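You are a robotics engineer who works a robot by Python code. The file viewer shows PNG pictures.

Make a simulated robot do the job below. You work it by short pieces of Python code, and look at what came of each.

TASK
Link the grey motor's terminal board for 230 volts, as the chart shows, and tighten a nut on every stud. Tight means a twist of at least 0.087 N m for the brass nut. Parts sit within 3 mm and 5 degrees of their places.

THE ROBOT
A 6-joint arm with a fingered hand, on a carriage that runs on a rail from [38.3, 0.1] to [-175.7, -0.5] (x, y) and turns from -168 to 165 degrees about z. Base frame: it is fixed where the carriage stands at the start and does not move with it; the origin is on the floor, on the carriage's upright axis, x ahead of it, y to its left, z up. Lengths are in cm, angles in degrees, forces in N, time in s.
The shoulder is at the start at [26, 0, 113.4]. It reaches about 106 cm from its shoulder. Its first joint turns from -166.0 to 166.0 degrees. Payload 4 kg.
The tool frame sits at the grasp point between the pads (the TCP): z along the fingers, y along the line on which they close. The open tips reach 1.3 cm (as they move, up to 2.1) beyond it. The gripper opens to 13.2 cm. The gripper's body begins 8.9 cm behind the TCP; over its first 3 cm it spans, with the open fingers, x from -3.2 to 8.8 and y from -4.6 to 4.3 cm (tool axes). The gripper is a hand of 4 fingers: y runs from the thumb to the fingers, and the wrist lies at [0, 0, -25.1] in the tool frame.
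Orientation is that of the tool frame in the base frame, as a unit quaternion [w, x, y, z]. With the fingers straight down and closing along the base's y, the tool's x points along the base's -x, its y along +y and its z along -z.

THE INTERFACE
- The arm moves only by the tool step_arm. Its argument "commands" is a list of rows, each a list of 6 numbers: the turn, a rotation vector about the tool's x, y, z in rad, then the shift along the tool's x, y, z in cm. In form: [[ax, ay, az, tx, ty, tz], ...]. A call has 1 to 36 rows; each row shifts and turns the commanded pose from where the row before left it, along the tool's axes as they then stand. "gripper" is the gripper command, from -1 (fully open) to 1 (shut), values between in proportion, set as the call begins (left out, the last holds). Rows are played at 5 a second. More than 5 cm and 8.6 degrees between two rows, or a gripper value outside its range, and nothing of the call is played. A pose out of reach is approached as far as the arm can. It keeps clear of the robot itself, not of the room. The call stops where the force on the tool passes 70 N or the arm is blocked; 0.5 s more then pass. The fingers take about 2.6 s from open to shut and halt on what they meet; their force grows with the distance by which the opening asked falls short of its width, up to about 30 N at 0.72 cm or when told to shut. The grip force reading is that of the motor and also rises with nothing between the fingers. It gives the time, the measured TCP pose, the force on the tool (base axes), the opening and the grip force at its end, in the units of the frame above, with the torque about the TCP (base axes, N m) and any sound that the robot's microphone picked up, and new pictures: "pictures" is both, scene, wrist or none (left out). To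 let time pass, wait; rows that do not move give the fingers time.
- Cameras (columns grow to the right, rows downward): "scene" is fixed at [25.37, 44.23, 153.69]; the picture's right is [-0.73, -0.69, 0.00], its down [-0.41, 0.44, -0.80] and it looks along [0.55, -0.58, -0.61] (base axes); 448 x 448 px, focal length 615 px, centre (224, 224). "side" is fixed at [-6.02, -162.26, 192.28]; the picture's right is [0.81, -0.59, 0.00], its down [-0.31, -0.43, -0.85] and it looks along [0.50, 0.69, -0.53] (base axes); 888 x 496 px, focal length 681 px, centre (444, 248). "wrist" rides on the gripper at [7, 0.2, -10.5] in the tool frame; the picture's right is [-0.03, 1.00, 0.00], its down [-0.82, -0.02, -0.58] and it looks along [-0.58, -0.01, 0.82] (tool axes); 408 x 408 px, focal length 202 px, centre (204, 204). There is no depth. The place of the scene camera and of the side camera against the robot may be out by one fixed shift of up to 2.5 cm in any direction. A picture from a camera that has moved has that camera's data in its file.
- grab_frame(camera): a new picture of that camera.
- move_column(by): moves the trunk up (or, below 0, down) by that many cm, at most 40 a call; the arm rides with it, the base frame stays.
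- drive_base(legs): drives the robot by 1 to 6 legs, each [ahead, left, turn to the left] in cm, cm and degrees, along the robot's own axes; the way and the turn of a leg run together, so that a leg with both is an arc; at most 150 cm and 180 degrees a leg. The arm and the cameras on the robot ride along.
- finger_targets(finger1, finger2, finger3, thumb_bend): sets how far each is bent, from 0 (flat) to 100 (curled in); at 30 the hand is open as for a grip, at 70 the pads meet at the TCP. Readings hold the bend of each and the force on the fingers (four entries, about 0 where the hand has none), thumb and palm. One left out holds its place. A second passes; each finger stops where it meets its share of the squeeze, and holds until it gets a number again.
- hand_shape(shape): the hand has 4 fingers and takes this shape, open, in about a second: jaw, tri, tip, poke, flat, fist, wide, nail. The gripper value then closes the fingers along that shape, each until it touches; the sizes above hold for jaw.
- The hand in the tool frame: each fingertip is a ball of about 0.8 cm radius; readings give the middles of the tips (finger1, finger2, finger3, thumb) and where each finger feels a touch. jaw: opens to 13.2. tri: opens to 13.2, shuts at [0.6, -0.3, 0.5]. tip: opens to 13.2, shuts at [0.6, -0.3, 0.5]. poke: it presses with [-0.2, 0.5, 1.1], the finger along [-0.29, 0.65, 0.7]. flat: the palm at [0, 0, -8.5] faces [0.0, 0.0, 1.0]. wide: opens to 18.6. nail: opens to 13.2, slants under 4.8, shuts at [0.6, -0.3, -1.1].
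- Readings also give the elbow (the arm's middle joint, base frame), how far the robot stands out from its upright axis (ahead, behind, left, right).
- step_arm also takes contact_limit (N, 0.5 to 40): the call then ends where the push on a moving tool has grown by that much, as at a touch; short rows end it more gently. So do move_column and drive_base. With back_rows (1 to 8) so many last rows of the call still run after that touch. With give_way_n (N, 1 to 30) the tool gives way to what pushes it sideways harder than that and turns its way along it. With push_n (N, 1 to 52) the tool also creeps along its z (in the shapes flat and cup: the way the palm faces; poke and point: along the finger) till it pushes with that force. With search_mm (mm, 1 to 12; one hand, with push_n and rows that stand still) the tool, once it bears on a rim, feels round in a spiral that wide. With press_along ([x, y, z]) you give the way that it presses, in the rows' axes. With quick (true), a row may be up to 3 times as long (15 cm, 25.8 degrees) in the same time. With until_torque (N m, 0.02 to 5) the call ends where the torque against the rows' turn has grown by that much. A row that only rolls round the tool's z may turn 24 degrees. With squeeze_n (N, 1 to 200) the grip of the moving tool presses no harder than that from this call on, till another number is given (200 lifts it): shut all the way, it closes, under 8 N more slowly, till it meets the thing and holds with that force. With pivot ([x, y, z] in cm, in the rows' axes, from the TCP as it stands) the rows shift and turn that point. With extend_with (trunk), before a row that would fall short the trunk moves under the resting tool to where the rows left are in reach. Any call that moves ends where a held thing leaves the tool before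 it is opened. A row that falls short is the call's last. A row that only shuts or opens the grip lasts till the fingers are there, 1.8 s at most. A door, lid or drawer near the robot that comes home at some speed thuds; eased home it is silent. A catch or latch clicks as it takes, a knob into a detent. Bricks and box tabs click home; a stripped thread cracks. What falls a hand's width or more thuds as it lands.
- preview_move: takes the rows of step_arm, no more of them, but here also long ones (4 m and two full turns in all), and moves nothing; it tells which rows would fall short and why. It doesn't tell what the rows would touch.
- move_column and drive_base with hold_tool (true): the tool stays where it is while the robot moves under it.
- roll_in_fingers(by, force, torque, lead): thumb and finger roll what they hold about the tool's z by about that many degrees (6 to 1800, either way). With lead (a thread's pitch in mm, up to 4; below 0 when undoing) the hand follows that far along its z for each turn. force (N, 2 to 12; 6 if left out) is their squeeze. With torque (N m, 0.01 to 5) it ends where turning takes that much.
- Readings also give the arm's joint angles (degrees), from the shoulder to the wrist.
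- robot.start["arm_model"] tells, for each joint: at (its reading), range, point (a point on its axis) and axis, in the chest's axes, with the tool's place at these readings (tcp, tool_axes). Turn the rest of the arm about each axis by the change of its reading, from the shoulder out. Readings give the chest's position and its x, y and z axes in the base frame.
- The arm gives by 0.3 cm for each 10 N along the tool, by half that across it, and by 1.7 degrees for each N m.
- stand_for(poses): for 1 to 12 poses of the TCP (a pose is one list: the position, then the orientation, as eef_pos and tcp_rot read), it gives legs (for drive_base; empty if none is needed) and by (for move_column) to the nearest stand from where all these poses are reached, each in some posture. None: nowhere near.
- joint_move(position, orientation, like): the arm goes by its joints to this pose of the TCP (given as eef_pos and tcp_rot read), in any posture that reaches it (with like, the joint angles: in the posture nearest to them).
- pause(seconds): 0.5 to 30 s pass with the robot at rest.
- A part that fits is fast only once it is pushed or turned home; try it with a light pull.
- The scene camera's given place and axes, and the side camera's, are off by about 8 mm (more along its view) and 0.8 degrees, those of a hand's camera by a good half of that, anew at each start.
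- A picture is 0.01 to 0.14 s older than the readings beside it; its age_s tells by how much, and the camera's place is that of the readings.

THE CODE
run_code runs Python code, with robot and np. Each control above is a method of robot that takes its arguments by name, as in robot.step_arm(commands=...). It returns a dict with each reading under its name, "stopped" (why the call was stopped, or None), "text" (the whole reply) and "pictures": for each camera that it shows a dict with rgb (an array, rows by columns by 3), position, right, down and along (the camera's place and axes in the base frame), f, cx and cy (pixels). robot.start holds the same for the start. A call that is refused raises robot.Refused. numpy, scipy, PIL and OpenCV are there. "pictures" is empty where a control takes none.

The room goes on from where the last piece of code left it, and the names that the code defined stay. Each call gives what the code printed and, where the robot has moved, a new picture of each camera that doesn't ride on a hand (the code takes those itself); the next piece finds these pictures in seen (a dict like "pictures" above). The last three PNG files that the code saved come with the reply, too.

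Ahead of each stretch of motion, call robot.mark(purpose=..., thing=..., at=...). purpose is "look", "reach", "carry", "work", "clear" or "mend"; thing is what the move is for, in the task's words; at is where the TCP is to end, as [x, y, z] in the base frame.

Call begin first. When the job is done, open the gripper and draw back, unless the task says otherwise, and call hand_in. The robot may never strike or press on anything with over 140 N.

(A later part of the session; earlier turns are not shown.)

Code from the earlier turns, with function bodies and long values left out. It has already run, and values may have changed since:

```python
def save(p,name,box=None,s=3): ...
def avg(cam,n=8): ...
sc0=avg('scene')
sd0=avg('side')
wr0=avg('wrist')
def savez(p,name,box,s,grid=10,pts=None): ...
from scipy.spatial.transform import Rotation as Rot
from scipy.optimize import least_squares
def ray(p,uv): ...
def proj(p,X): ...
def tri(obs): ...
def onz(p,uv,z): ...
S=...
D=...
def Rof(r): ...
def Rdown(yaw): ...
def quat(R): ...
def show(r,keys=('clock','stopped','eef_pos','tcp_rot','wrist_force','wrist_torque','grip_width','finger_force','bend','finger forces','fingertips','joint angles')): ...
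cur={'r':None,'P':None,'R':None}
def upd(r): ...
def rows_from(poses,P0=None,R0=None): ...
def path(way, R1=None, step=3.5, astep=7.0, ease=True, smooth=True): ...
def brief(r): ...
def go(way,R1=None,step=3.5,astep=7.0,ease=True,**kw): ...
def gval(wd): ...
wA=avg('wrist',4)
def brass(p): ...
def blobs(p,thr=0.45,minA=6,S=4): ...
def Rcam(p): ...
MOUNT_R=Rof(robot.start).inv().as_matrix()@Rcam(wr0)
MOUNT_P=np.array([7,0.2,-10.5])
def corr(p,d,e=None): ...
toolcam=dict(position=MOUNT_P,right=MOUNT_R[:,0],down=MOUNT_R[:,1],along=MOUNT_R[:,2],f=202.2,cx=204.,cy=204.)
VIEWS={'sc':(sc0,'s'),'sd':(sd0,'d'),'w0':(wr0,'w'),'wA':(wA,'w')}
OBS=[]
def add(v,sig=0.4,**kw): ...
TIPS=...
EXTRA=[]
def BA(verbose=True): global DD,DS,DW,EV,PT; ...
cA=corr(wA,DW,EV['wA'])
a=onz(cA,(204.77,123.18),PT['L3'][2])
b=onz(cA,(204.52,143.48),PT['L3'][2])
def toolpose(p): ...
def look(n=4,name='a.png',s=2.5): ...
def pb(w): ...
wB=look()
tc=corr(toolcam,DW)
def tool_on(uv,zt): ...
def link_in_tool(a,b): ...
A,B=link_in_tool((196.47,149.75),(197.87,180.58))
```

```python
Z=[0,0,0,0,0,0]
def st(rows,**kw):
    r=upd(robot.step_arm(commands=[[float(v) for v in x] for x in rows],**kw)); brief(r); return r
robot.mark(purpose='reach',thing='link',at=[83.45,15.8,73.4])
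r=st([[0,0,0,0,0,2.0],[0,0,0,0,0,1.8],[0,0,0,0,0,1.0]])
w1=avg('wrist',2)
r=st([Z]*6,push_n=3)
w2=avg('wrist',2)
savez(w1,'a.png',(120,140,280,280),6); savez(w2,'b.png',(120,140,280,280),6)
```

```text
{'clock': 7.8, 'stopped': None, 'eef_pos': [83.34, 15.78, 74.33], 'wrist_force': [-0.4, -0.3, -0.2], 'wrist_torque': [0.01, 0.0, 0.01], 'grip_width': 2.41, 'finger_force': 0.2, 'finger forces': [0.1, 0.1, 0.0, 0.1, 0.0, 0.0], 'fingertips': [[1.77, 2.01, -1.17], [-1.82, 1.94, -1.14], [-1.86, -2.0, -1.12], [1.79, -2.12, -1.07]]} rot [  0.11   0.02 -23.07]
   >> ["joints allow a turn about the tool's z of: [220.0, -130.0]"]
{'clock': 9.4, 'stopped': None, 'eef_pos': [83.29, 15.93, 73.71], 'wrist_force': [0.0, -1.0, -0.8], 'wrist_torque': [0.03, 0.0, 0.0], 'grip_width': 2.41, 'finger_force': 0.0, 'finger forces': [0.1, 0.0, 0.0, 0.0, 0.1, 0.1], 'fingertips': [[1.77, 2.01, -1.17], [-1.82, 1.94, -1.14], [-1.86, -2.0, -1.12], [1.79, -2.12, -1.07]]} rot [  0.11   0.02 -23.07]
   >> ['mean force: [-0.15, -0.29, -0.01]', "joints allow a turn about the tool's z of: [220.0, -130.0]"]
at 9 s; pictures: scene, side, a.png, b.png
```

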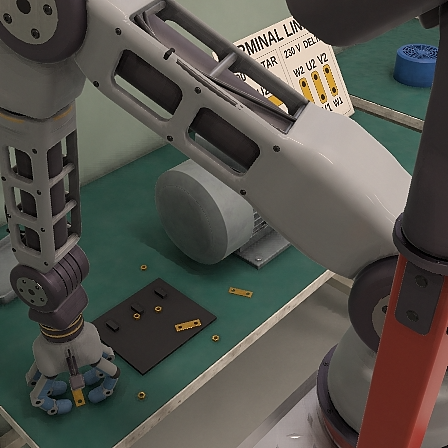

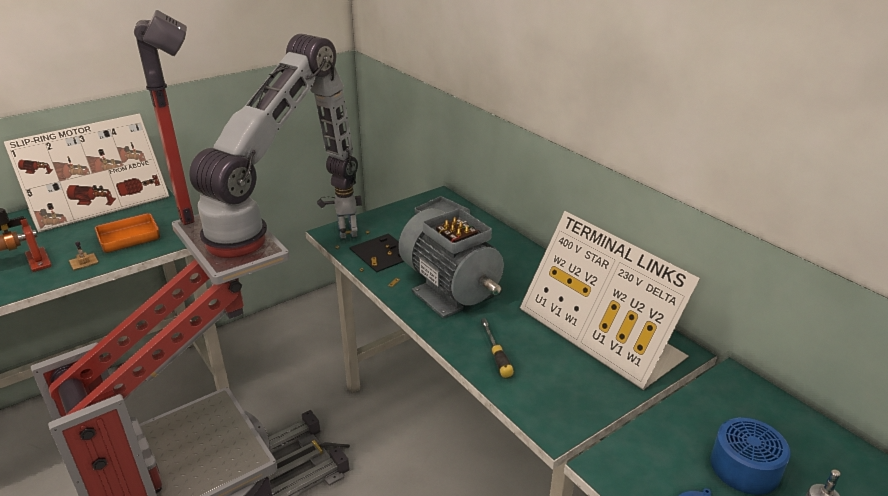

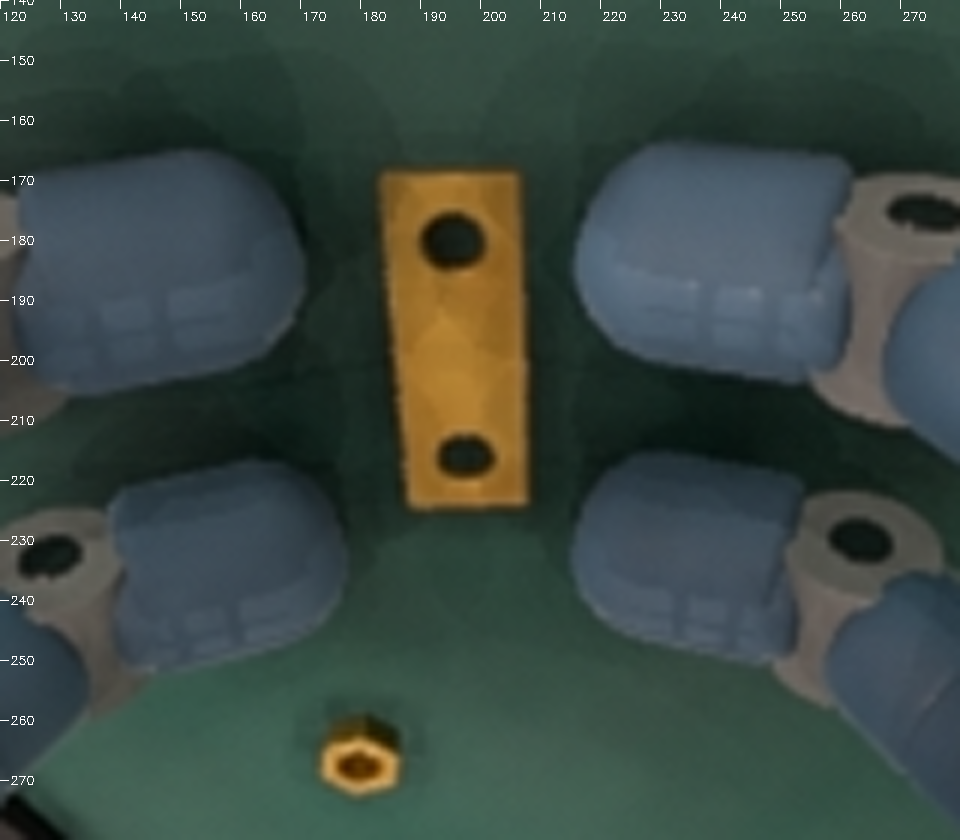

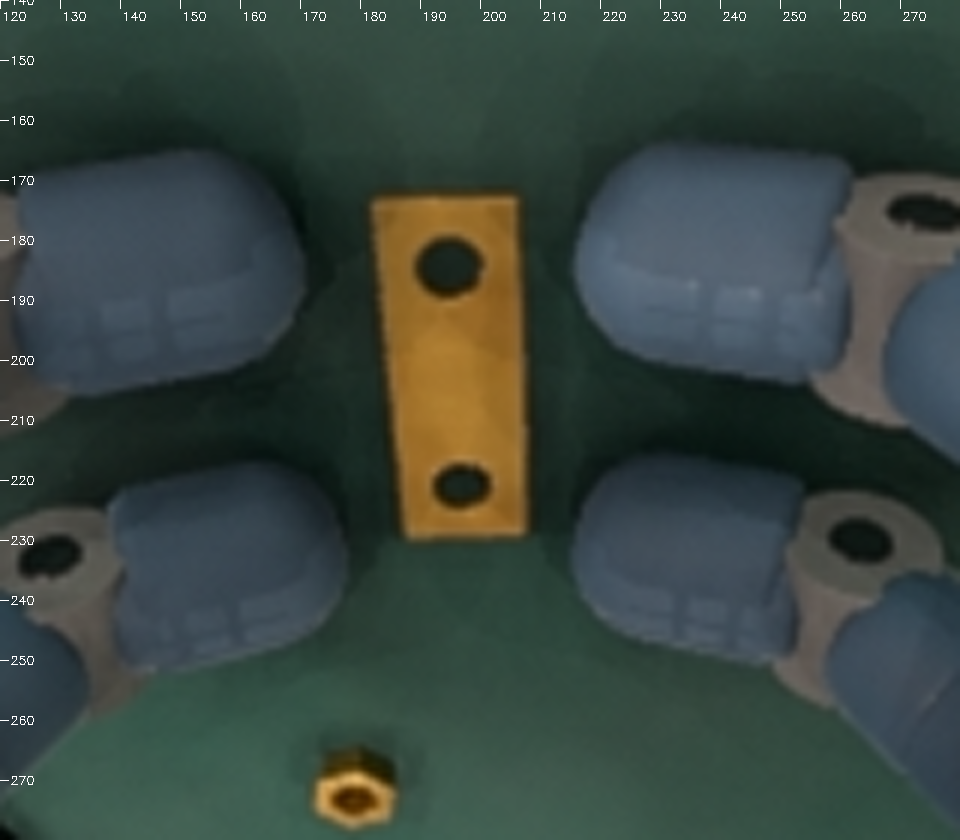

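```python
def holes(w):
    bs=[b for b in blobs(w) if len(b[2])==2 and abs(b[0][0]-198)<40]
    b=max(bs,key=lambda b:b[1]); return sorted([h[:2] for h in b[2]],key=lambda h:h[1])
for w in (w1,w2):
    h=holes(w); print(h,link_in_tool(*h),toolpose(w)[0])
r=st([Z]*6,push_n=3)
w3=avg('wrist',2); h=holes(w3); print(h,link_in_tool(*h),toolpose(w3)[0])
savez(w3,'a.png',(120,140,280,280),6)
```

```text
[(np.float64(195.57), np.float64(180.19)), (np.float64(197.62), np.float64(215.95))] (array([1.248, 0.052, 0.351]), array([-1.552,  0.058,  0.351])) [83.255 15.827 74.257]
[(np.float64(194.88), np.float64(184.35)), (np.float64(197.02), np.float64(220.78))] (array([ 1.263,  0.029, -0.182]), array([-1.537,  0.031, -0.182])) [83.426 15.823 73.749]
{'clock': 10.8, 'stopped': None, 'eef_pos': [83.29, 15.92, 73.67], 'wrist_force': [-0.2, 0.1, 2.2], 'wrist_torque': [-0.04, -0.01, 0.01], 'grip_width': 2.47, 'finger_force': 0.1, 'finger forces': [0.6, 0.7, 0.9, 0.0, 0.9, 0.0], 'fingertips': [[1.77, 2.01, -1.17], [-1.82, 1.94, -1.14], [-1.86, -2.0, -1.12], [1.79, -2.12, -1.07]]} rot [  0.11   0.02 -23.07]
   >> ['mean force: [-0.21, -0.13, 2.46]', 'touch: [[1.63, 1.71, -0.31], [-1.9, 1.76, -0.3], [-1.89, -1.56, -0.27], [1.76, -2.08, -0.32]]', "joints allow a turn about the tool's z of: [220.0, -130.0]"]
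[(np.float64(195.02), np.float64(184.68)), (np.float64(196.97), np.float64(221.16))] (array([ 1.263,  0.038, -0.221]), array([-1.537,  0.028, -0.221])) [83.427 15.821 73.71 ]
at 11 s; pictures: scene, side, a.png
```

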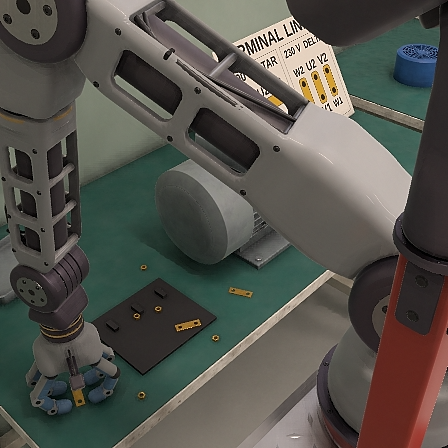

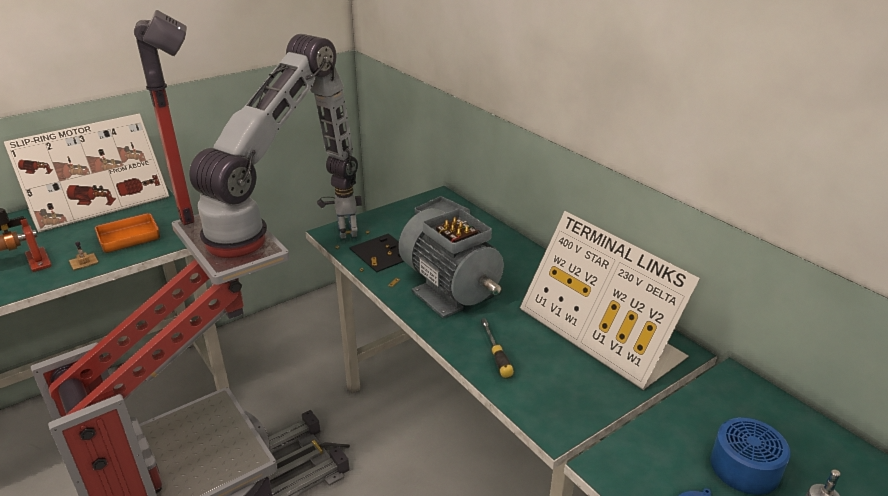

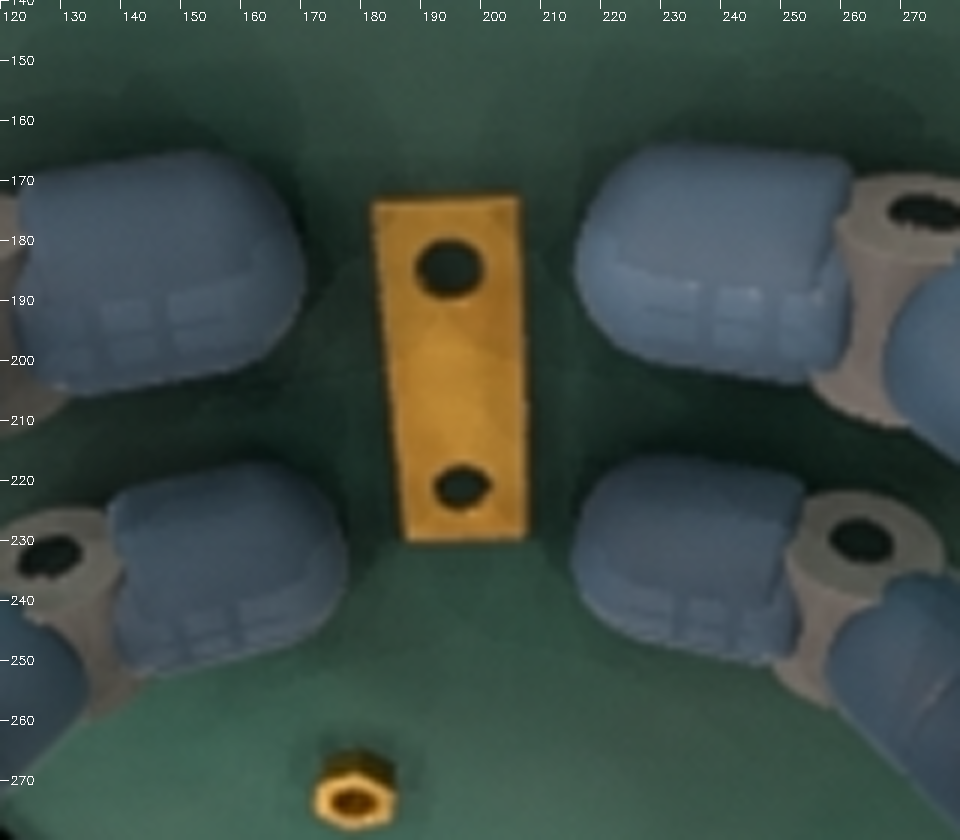

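```python
r=st([Z]*5,gripper=1,squeeze_n=5,push_n=3)
w4=avg('wrist',2); savez(w4,'a.png',(120,140,280,280),6)
robot.mark(purpose='carry',thing='link',at=[92.3,-30.2,97.0])
if r['grip_width']>0.5:
    r=st([[0,0,0,0,0,-0.8]]*3)
    w5=avg('wrist',2); savez(w5,'b.png',(120,140,280,280),6)
```

```text
{'clock': 12.2, 'stopped': None, 'eef_pos': [83.3, 15.92, 73.72], 'wrist_force': [0.1, 0.9, 1.9], 'wrist_torque': [-0.04, -0.02, 0.0], 'grip_width': 0.9, 'finger_force': 4.7, 'finger forces': [4.9, 5.2, 6.5, 0.0, 3.1, 0.0], 'fingertips': [[1.89, 1.25, -1.04], [-1.71, 1.26, -1.06], [-1.86, -1.36, -1.07], [1.78, -1.4, -1.18]]} rot [  0.11   0.02 -23.07]
   >> ['mean force: [-0.04, 0.01, 3.01]', 'touch: [[1.67, 0.74, -0.38], [-1.76, 0.88, -0.35], [-1.58, -0.8, -0.4], [2.04, -0.84, -0.38]]', "joints allow a turn about the tool's z of: [220.0, -130.0]"]
{'clock': 13.3, 'stopped': None, 'eef_pos': [83.27, 15.99, 75.89], 'wrist_force': [-1.1, 0.0, -0.1], 'wrist_torque': [0.0, 0.02, 0.01], 'grip_width': 0.89, 'finger_force': 4.9, 'finger forces': [4.1, 4.1, 5.3, 0.1, 3.0, 0.0], 'fingertips': [[1.85, 1.15, -1.13], [-1.71, 1.26, -1.06], [-1.86, -1.36, -1.07], [1.78, -1.4, -1.18]]} rot [  0.11   0.02 -23.07]
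   >> ['touch: [[1.59, 0.62, -0.38], [-1.85, 0.69, -0.44], [-1.7, -0.7, -0.38], [1.97, -0.78, -0.4]]', "joints allow a turn about the tool's z of: [220.0, -130.0]"]
at 13 s; pictures: scene, side, a.png, b.png
```

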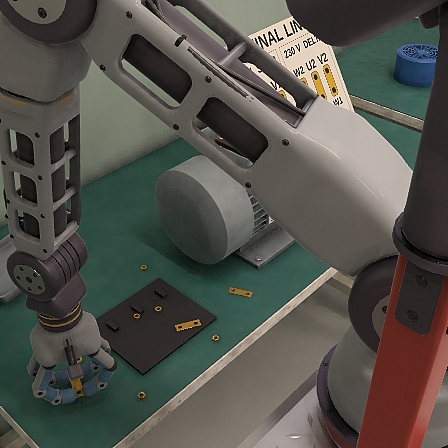

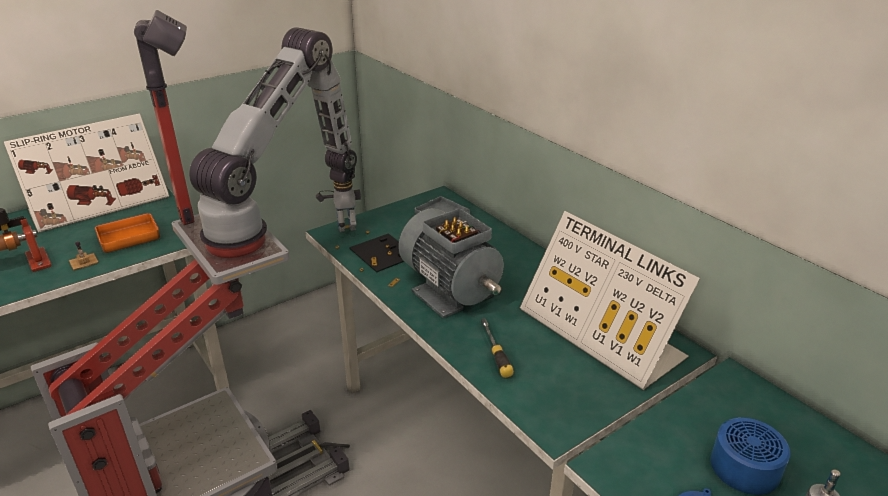

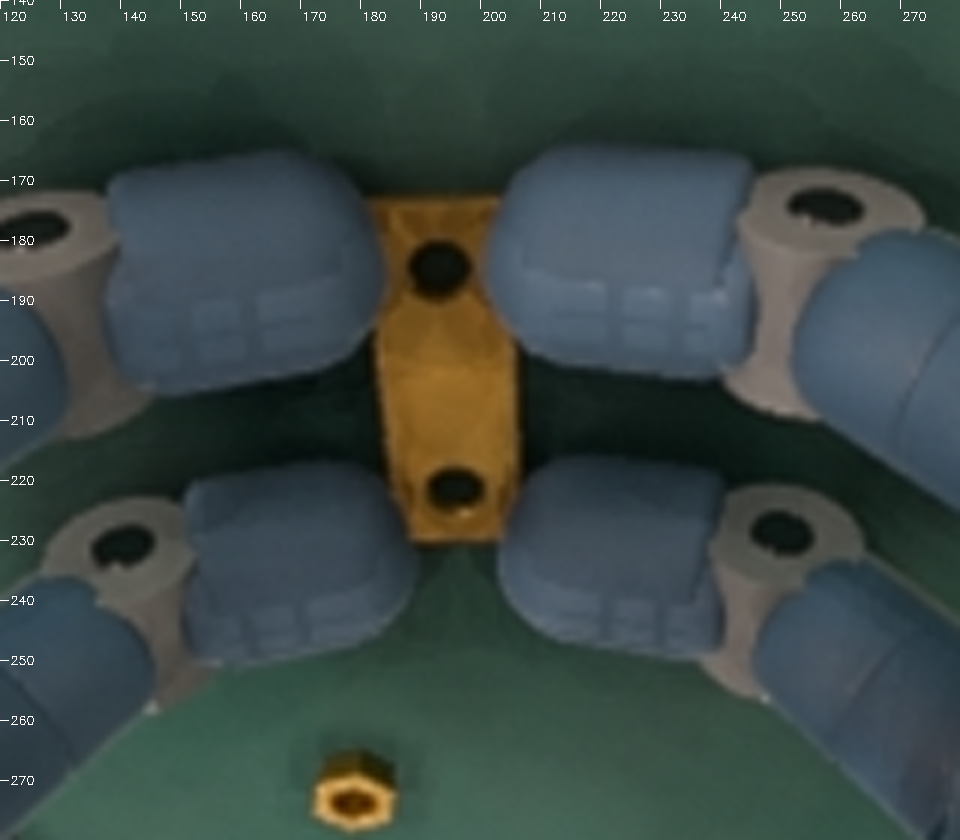

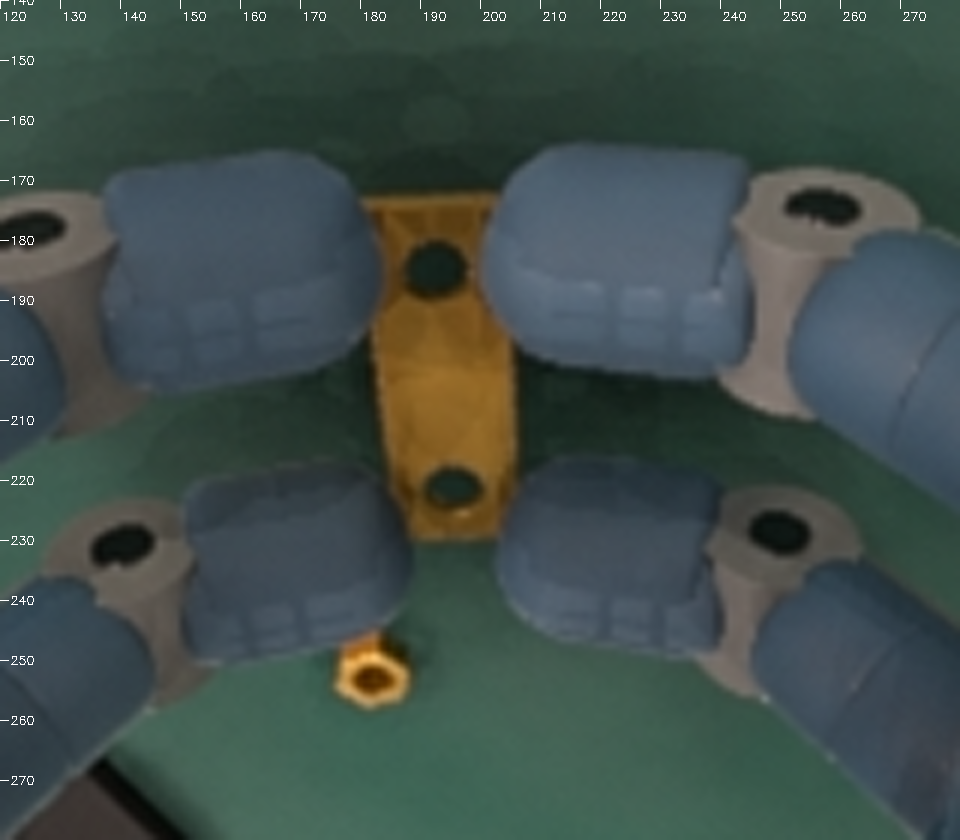

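```python
robot.mark(purpose='carry',thing='link',at=[92.3,-35.8,97.0])
r=go([[84,13,100],[89,-10,108],[92.3,-29,106]],Rdown(0),step=4.0)
wC=look(6); savez(wC,'b.png',(80,90,260,260),6)
```

```text
{'clock': 14.8, 'stopped': 'stopped in row 6: the held thing left the tool; the commanded pose is now the measured one', 'eef_pos': [83.37, 14.94, 83.86], 'wrist_force': [0.7, -0.2, 0.0], 'wrist_torque': [-0.03, 0.02, -0.02], 'grip_width': 0.0, 'finger_force': 2.5, 'finger forces': [0.0, 0.0, 0.0, 0.0, 0.0, 0.0], 'fingertips': [[1.84, 0.58, -0.94], [-1.77, 0.61, -0.95], [-1.89, -0.69, -0.99], [1.84, -0.64, -1.03]]} rot [  0.36  -0.05 -20.04]
   >> ["joints allow a turn about the tool's z of: [220.0, -120.0]", 'stopped in row 6: the held thing left the tool; the commanded pose is now the measured one']
cam-derived TCP [83.424 14.886 83.937] [  0.35  -0.15 -20.29]
at 15 s; pictures: scene, side, a.png, b.png
```

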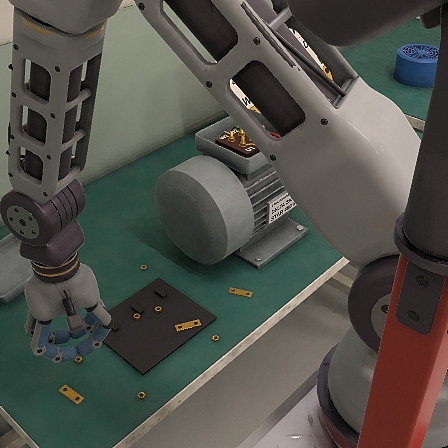

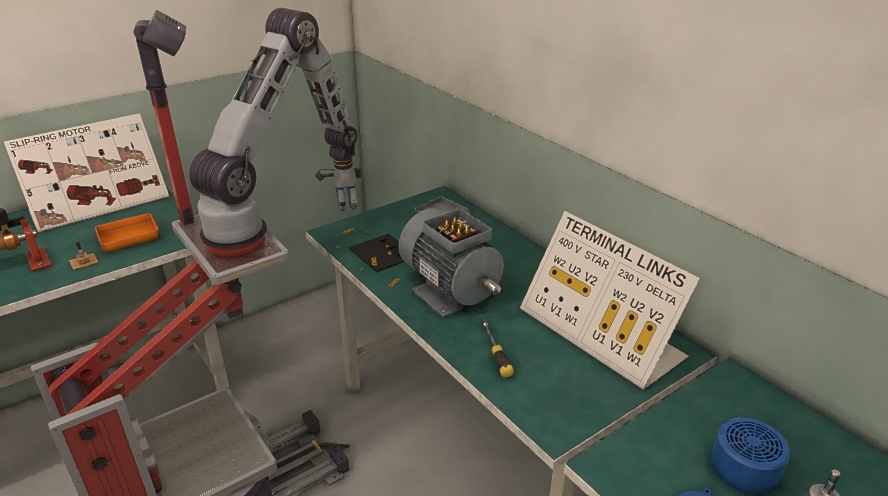

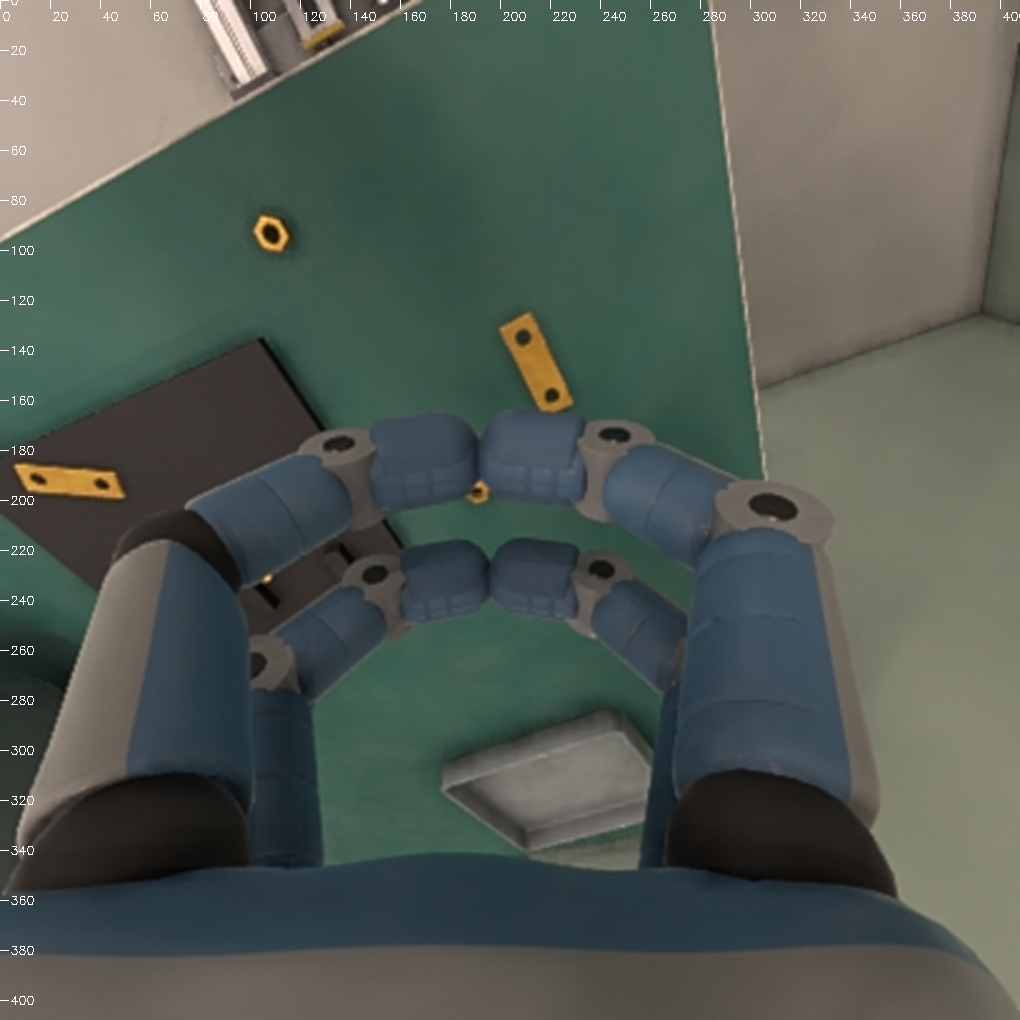

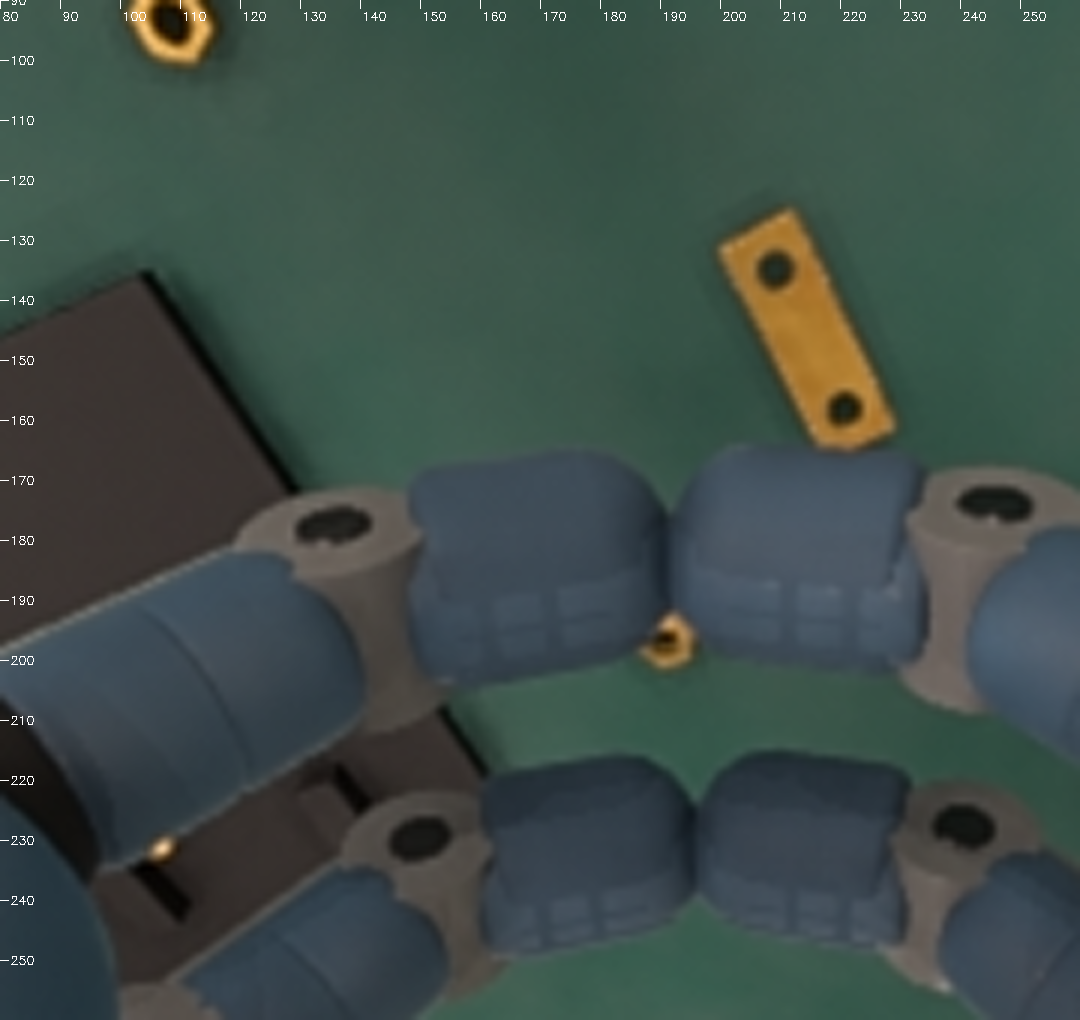

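```python
def edge_v(w,u0,u1,v0,v1,ch=None):
    a=np.asarray(w['rgb'],float); g=(a[...,0]-a[...,2]) if ch is None else a[...,ch]
    prof=g[v0:v1,u0:u1].mean(1); d=np.abs(np.diff(prof)); i=d.argmax(); lo=max(0,i-2);hi=min(len(d),i+3)
    return v0+1+(d[lo:hi]*np.arange(lo,hi)).sum()/d[lo:hi].sum()
for nm,w in (('w3',w3),('w4',w4),('w5',w5)):
    print(nm,'front',edge_v(w,186,198,167,179),'back',edge_v(w,191,200,226,236),'thumb top',edge_v(w,150,165,160,172,2),'f1 top',edge_v(w,225,238,158,170,2))
pb(wC)
savez(w4,'a.png',(170,160,220,240),14,grid=5); savez(w5,'b.png',(170,160,220,240),14,grid=5)
sc=avg('scene',6); savez(sc,'c.png',(15,300,125,420),9)
```

```text
w3 front 172.98444846292946 back 230.02544529262087 thumb top 166.37073170731708 f1 top 165.11024978466838
w4 front 172.86622443338862 back 230.2495390288875 thumb top 166.9505027068832 f1 top 165.4571203776554
w5 front 172.49195784803106 back 229.90897435897435 thumb top 166.1525565800503 f1 top 165.1742243436754
   [129.13  13.94] 82.9 []
   [108.6  93.4] 166.3 [(108.57, 93.56, 19.9)]
   [214.61 145.47] 573.0 [(209.22, 134.96, 20.4), (220.7, 158.22, 13.4)]
   [ 27.88 192.46] 497.7 [(15.47, 191.62, 1.2), (40.86, 193.73, 3.1)]
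   [192.18 197.41] 40.9 []
   [107.21 231.69] 8.7 []
at 15 s; pictures: a.png, b.png, c.png
```

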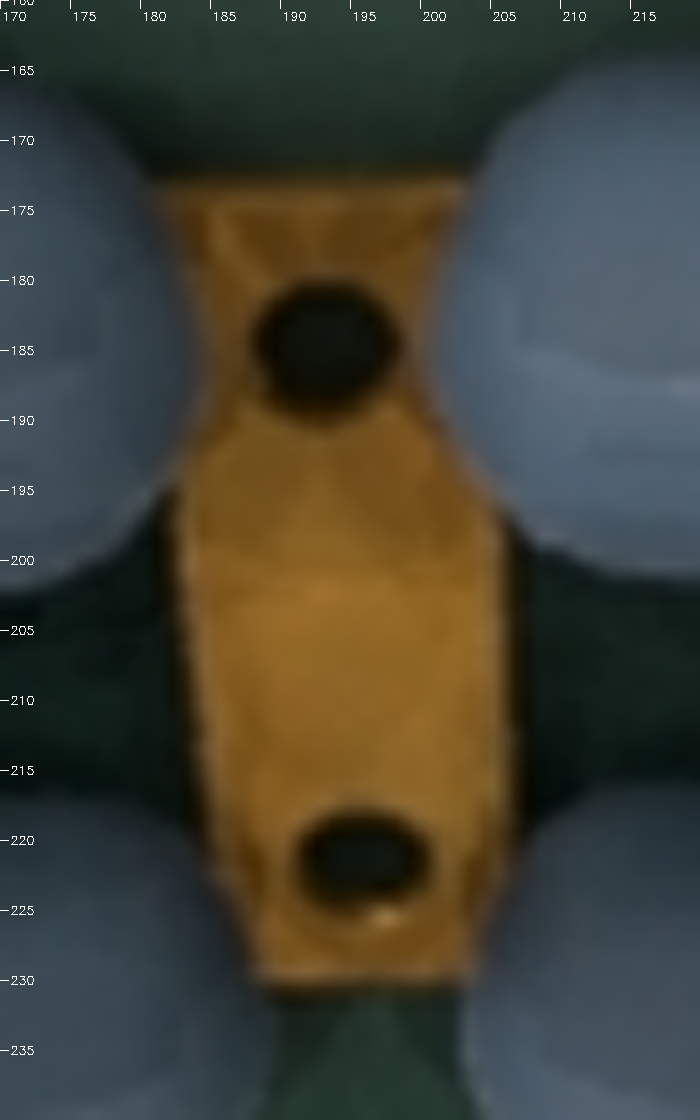

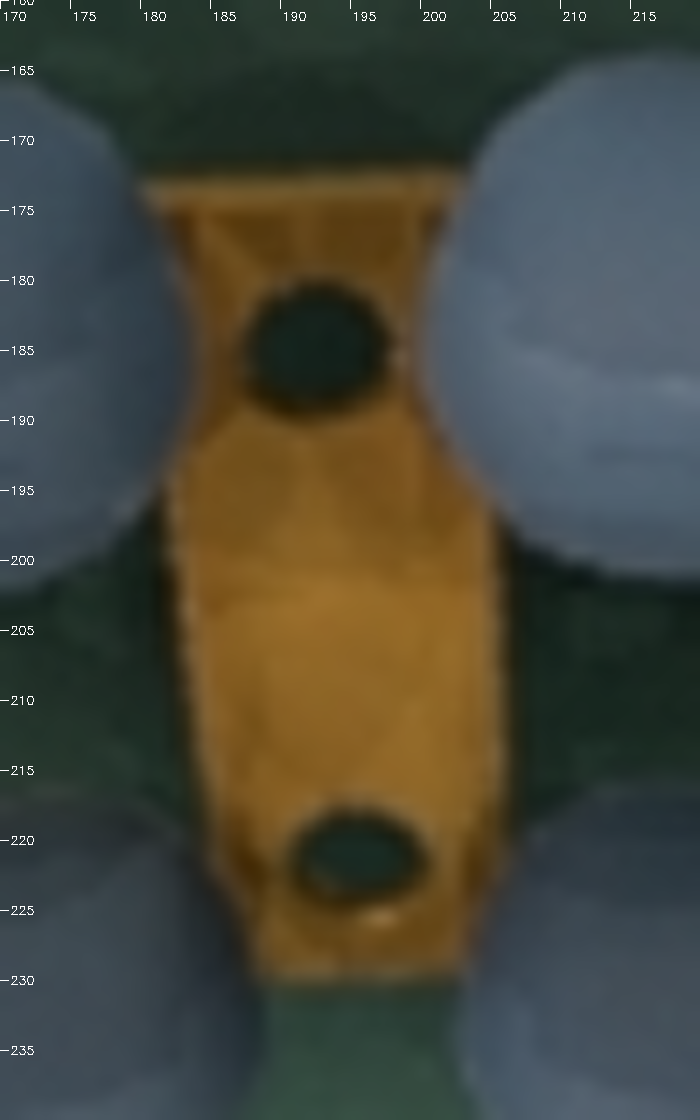

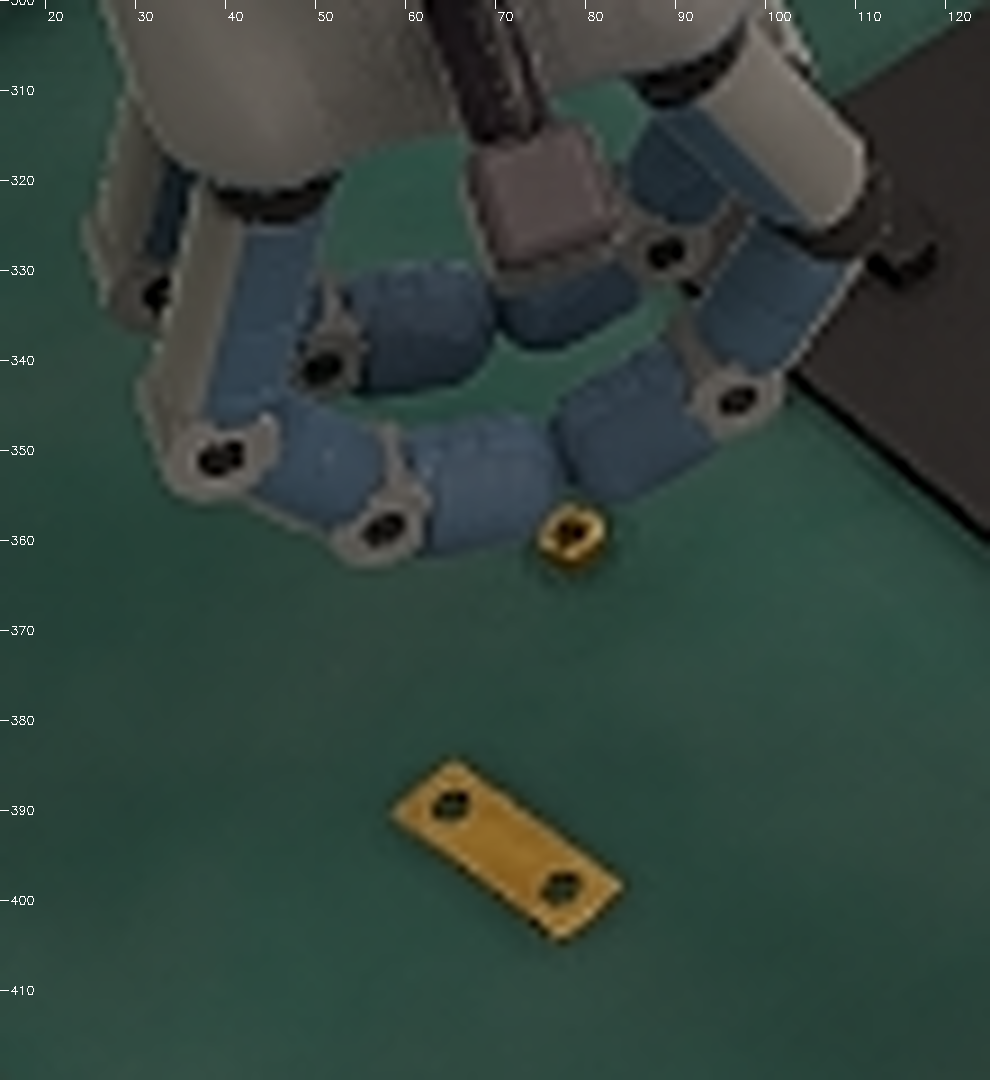

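```python
VIEWS['w3']=(w3,'w'); VIEWS['wC']=(wC,'w')
add('w3',0.4,L3a=(195.02,184.68),L3b=(196.97,221.16),N5=(178.9,273.6))
add('wC',0.4,N6=(108.6,93.45),L2=(27.7,192.45),M1=(103.7,135.2),K3a=(209.22,134.96),K3b=(220.7,158.22))
hs=[b for b in blobs(sc) if abs(b[0][0]-71)<6 and abs(b[0][1]-394)<6][0]; print(hs)
h=sorted([x[:2] for x in hs[2]]); add('sc',0.35,K3b=h[0],K3a=h[1])
EXTRA.append(lambda pt:np.array([(pt['L3a'][2]-74.17)/0.03,(pt['L3b'][2]-74.17)/0.03,(pt['K3a'][2]-74.17)/0.03,(pt['K3b'][2]-74.17)/0.03]))
BA()
tc=corr(toolcam,DW); print(tc)
csc=corr(sc0,DS); csd=corr(sd0,DD)
savez(sc0,'a.png',(95,280,175,340),14,grid=5)
im=dict(sc0); im['rgb']=np.clip(sc0['rgb']*3.5,0,255); savez(im,'b.png',(95,280,175,340),14,grid=5)
im=dict(sd0); im['rgb']=np.clip(sd0['rgb']*3.5,0,255); savez(im,'c.png',(370,228,410,262),24,grid=5)
```

```text
(array([ 71.51, 394.52]), np.float64(211.6), [(np.float64(65.2), np.float64(389.61), 8.9), (np.float64(77.44), np.float64(398.83), 8.4)])
cost 20.941624897778965 DW [ 0.464 -0.157 -0.218 -0.253  0.162  0.167] DS [-0.315  0.776  2.128  0.053 -0.051  0.202] DD [-0.246  0.275  1.329 -0.092  0.085  0.151]
 ev w0 [ 0.011  0.001 -0.003  0.004 -0.002  0.   ]
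 ev wA [ 0.108  0.051  0.024  0.03  -0.085 -0.008]
 ev wB [-0.075 -0.025  0.036 -0.048  0.015 -0.005]
 ev w3 [-0.015 -0.019 -0.032  0.006  0.02  -0.004]
 ev wC [-0.021 -0.007  0.052 -0.013  0.011  0.026]
  K3a [82.778 16.367 74.168]
  K3b [85.541 16.636 74.17 ]
  L1 [ 80.284 -17.945  74.046]
  L2 [81.006 -5.326 74.693]
  L3 [83.404 15.849 74.047]
  L3a [82.124 16.4   74.168]
  L3b [84.659 15.312 74.164]
  M1 [78.912  6.673 74.265]
  M2 [93.779  6.655 74.255]
  M3 [ 93.979 -10.351  74.255]
  M4 [ 78.944 -10.264  74.245]
  N1 [ 98.198 -10.25   74.318]
  N2 [87.427 -4.344 74.872]
  N3 [88.845 -0.634 74.875]
  N4 [75.805 -6.666 74.315]
  N5 [88.821 11.724 74.318]
  N6 [76.044  9.381 74.313]
  U1 [ 90.897 -29.939  97.305]
  U2 [ 93.705 -32.668  97.227]
  V1 [ 90.898 -32.694  97.3  ]
  V2 [ 93.671 -35.482  97.232]
  W1 [ 90.846 -35.523  97.253]
  W2 [ 93.669 -29.954  97.252]
big []
tips [[-1.3, 1.1], [1.9, 1.0], [-1.7, 0.7], [1.2, 0.2], [0.3, -1.0], [0.2, -0.1], [-0.5, -2.4], [0.2, -2.1]]
{'position': array([  7.243,   0.67 , -10.587]), 'right': array([-0.023,  1.   , -0.003]), 'down': array([-0.814, -0.021, -0.581]), 'along': array([-0.581, -0.011,  0.814]), 'f': 202.2, 'cx': 204.0, 'cy': 204.0}
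at 15 s; pictures: a.png, b.png, c.png
```

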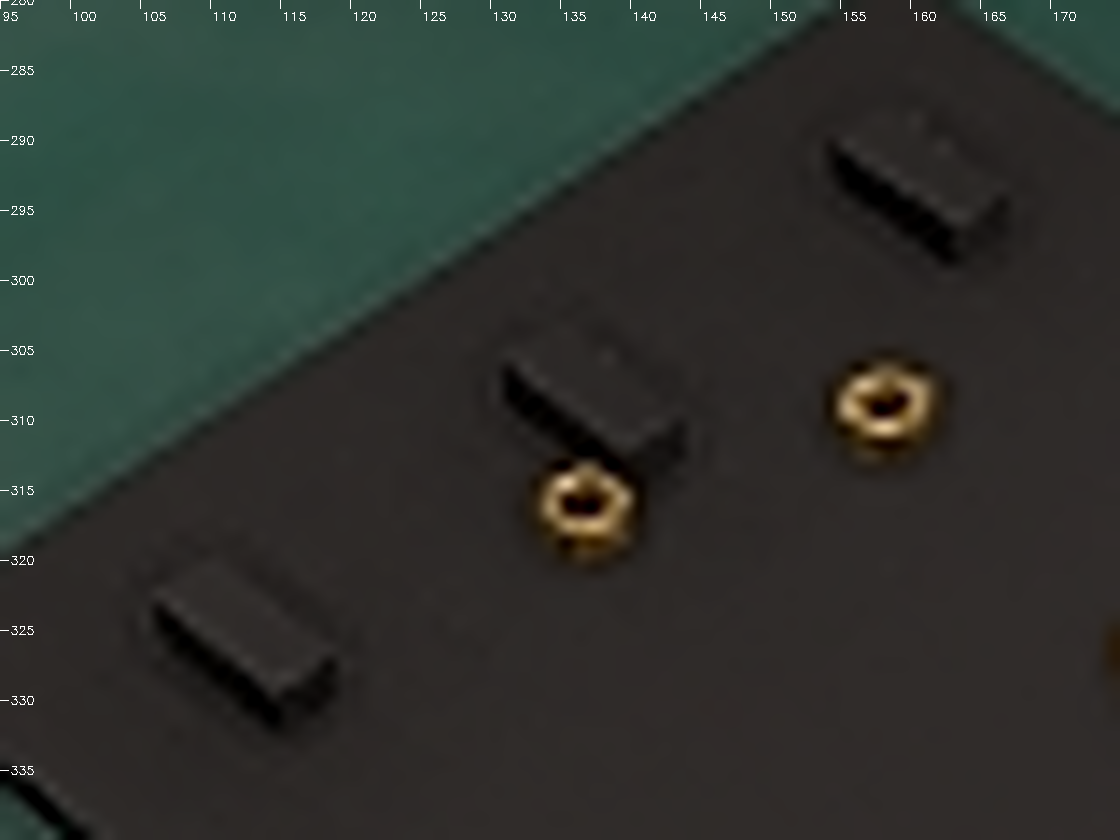

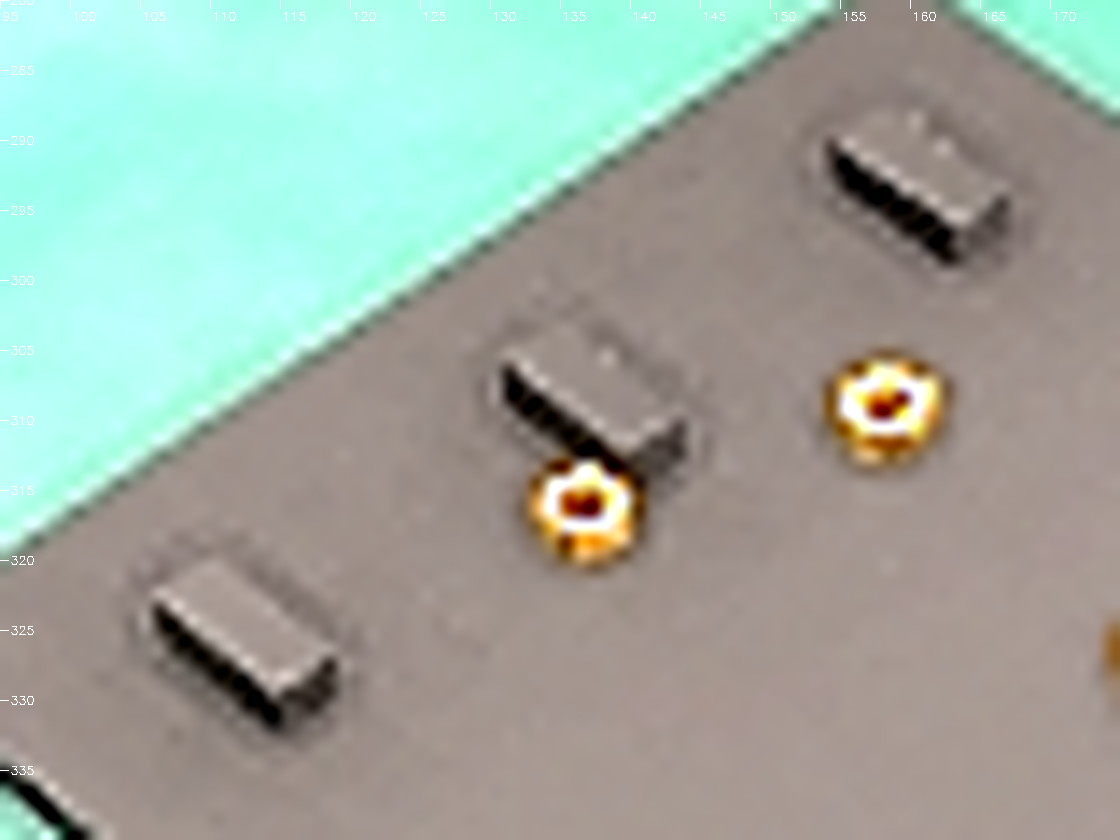

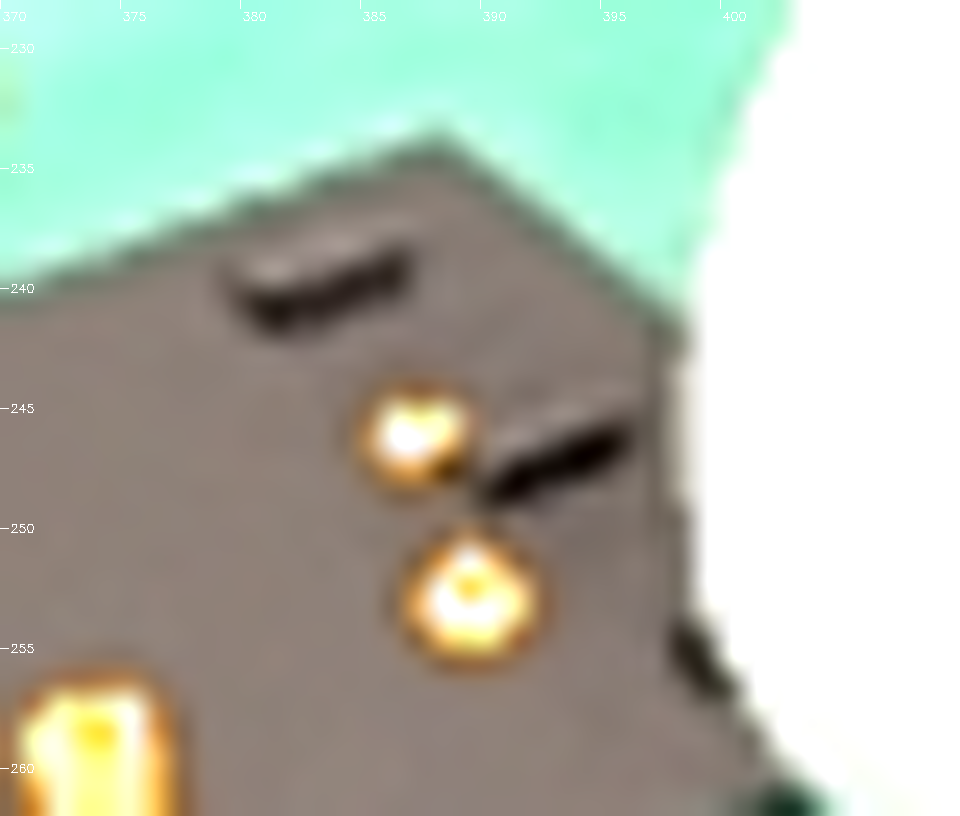

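```python
for uv in [(105.6,322.5),(110.2,319.7),(119.3,326.3),(114.7,329.2)]: print(onz(csc,uv,75.25))
print('blocks',[onz(csc,uv,75.25) for uv in [(112.45,324.4),(137.3,307.6),(160.3,291.8)]])
PINCH=np.array([1.8,-0.04,0])
def tcp_for(pt,yaw,z):
    p=np.array([pt[0],pt[1],0.])-Rdown(yaw).apply(PINCH); p[2]=z; return p
c=(PT['K3a']+PT['K3b'])/2; d=PT['K3b']-PT['K3a']; yaw=np.degrees(np.arctan2(d[1],d[0])); print(c,yaw)
robot.mark(purpose='mend',thing='link',at=list(tcp_for(c,yaw,73.7)))
r=go([tcp_for(c,yaw,77.5),tcp_for(c,yaw,75.0)],Rdown(yaw),step=2.0,gripper=gval(2.4))
w=look(3); h=holes(w); A,B=link_in_tool(*h); print(h,A,B,(A+B)/2,np.degrees(np.arctan2(*(A-B)[[1,0]])))
```

```text
[91.324  4.132 75.25 ]
[91.268  3.188 75.25 ]
[88.933  3.102 75.25 ]
[88.982  4.049 75.25 ]
blocks [array([90.125,  3.615, 75.25 ]), array([90.099, -1.86 , 75.25 ]), array([90.122, -7.276, 75.25 ])]
[84.16  16.502 74.169] 5.559686252524865
{'clock': 16.6, 'stopped': None, 'eef_pos': [86.15, 16.61, 75.1], 'wrist_force': [-0.9, -0.8, -0.4], 'wrist_torque': [0.01, 0.01, 0.0], 'grip_width': 2.28, 'finger_force': 0.1, 'finger forces': [0.1, 0.0, 0.1, 0.0, 0.0, 0.1], 'fingertips': [[1.77, 1.98, -1.05], [-1.84, 1.97, -1.03], [-1.77, -2.0, -1.09], [1.84, -2.01, -1.1]]} rot [-0.11  0.12  5.73]
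   >> ["joints allow a turn about the tool's z of: [250.0, -100.0]"]
cam-derived TCP [86.167 16.513 74.976] [-0.04  0.12  5.42]
[(np.float64(197.4), np.float64(143.73)), (np.float64(199.1), np.float64(185.27))] [3.253 0.228 1.086] [0.453 0.223 1.086] [1.853 0.226 1.086] 0.10774389785404881
at 17 s; pictures: scene, side, a.png
```

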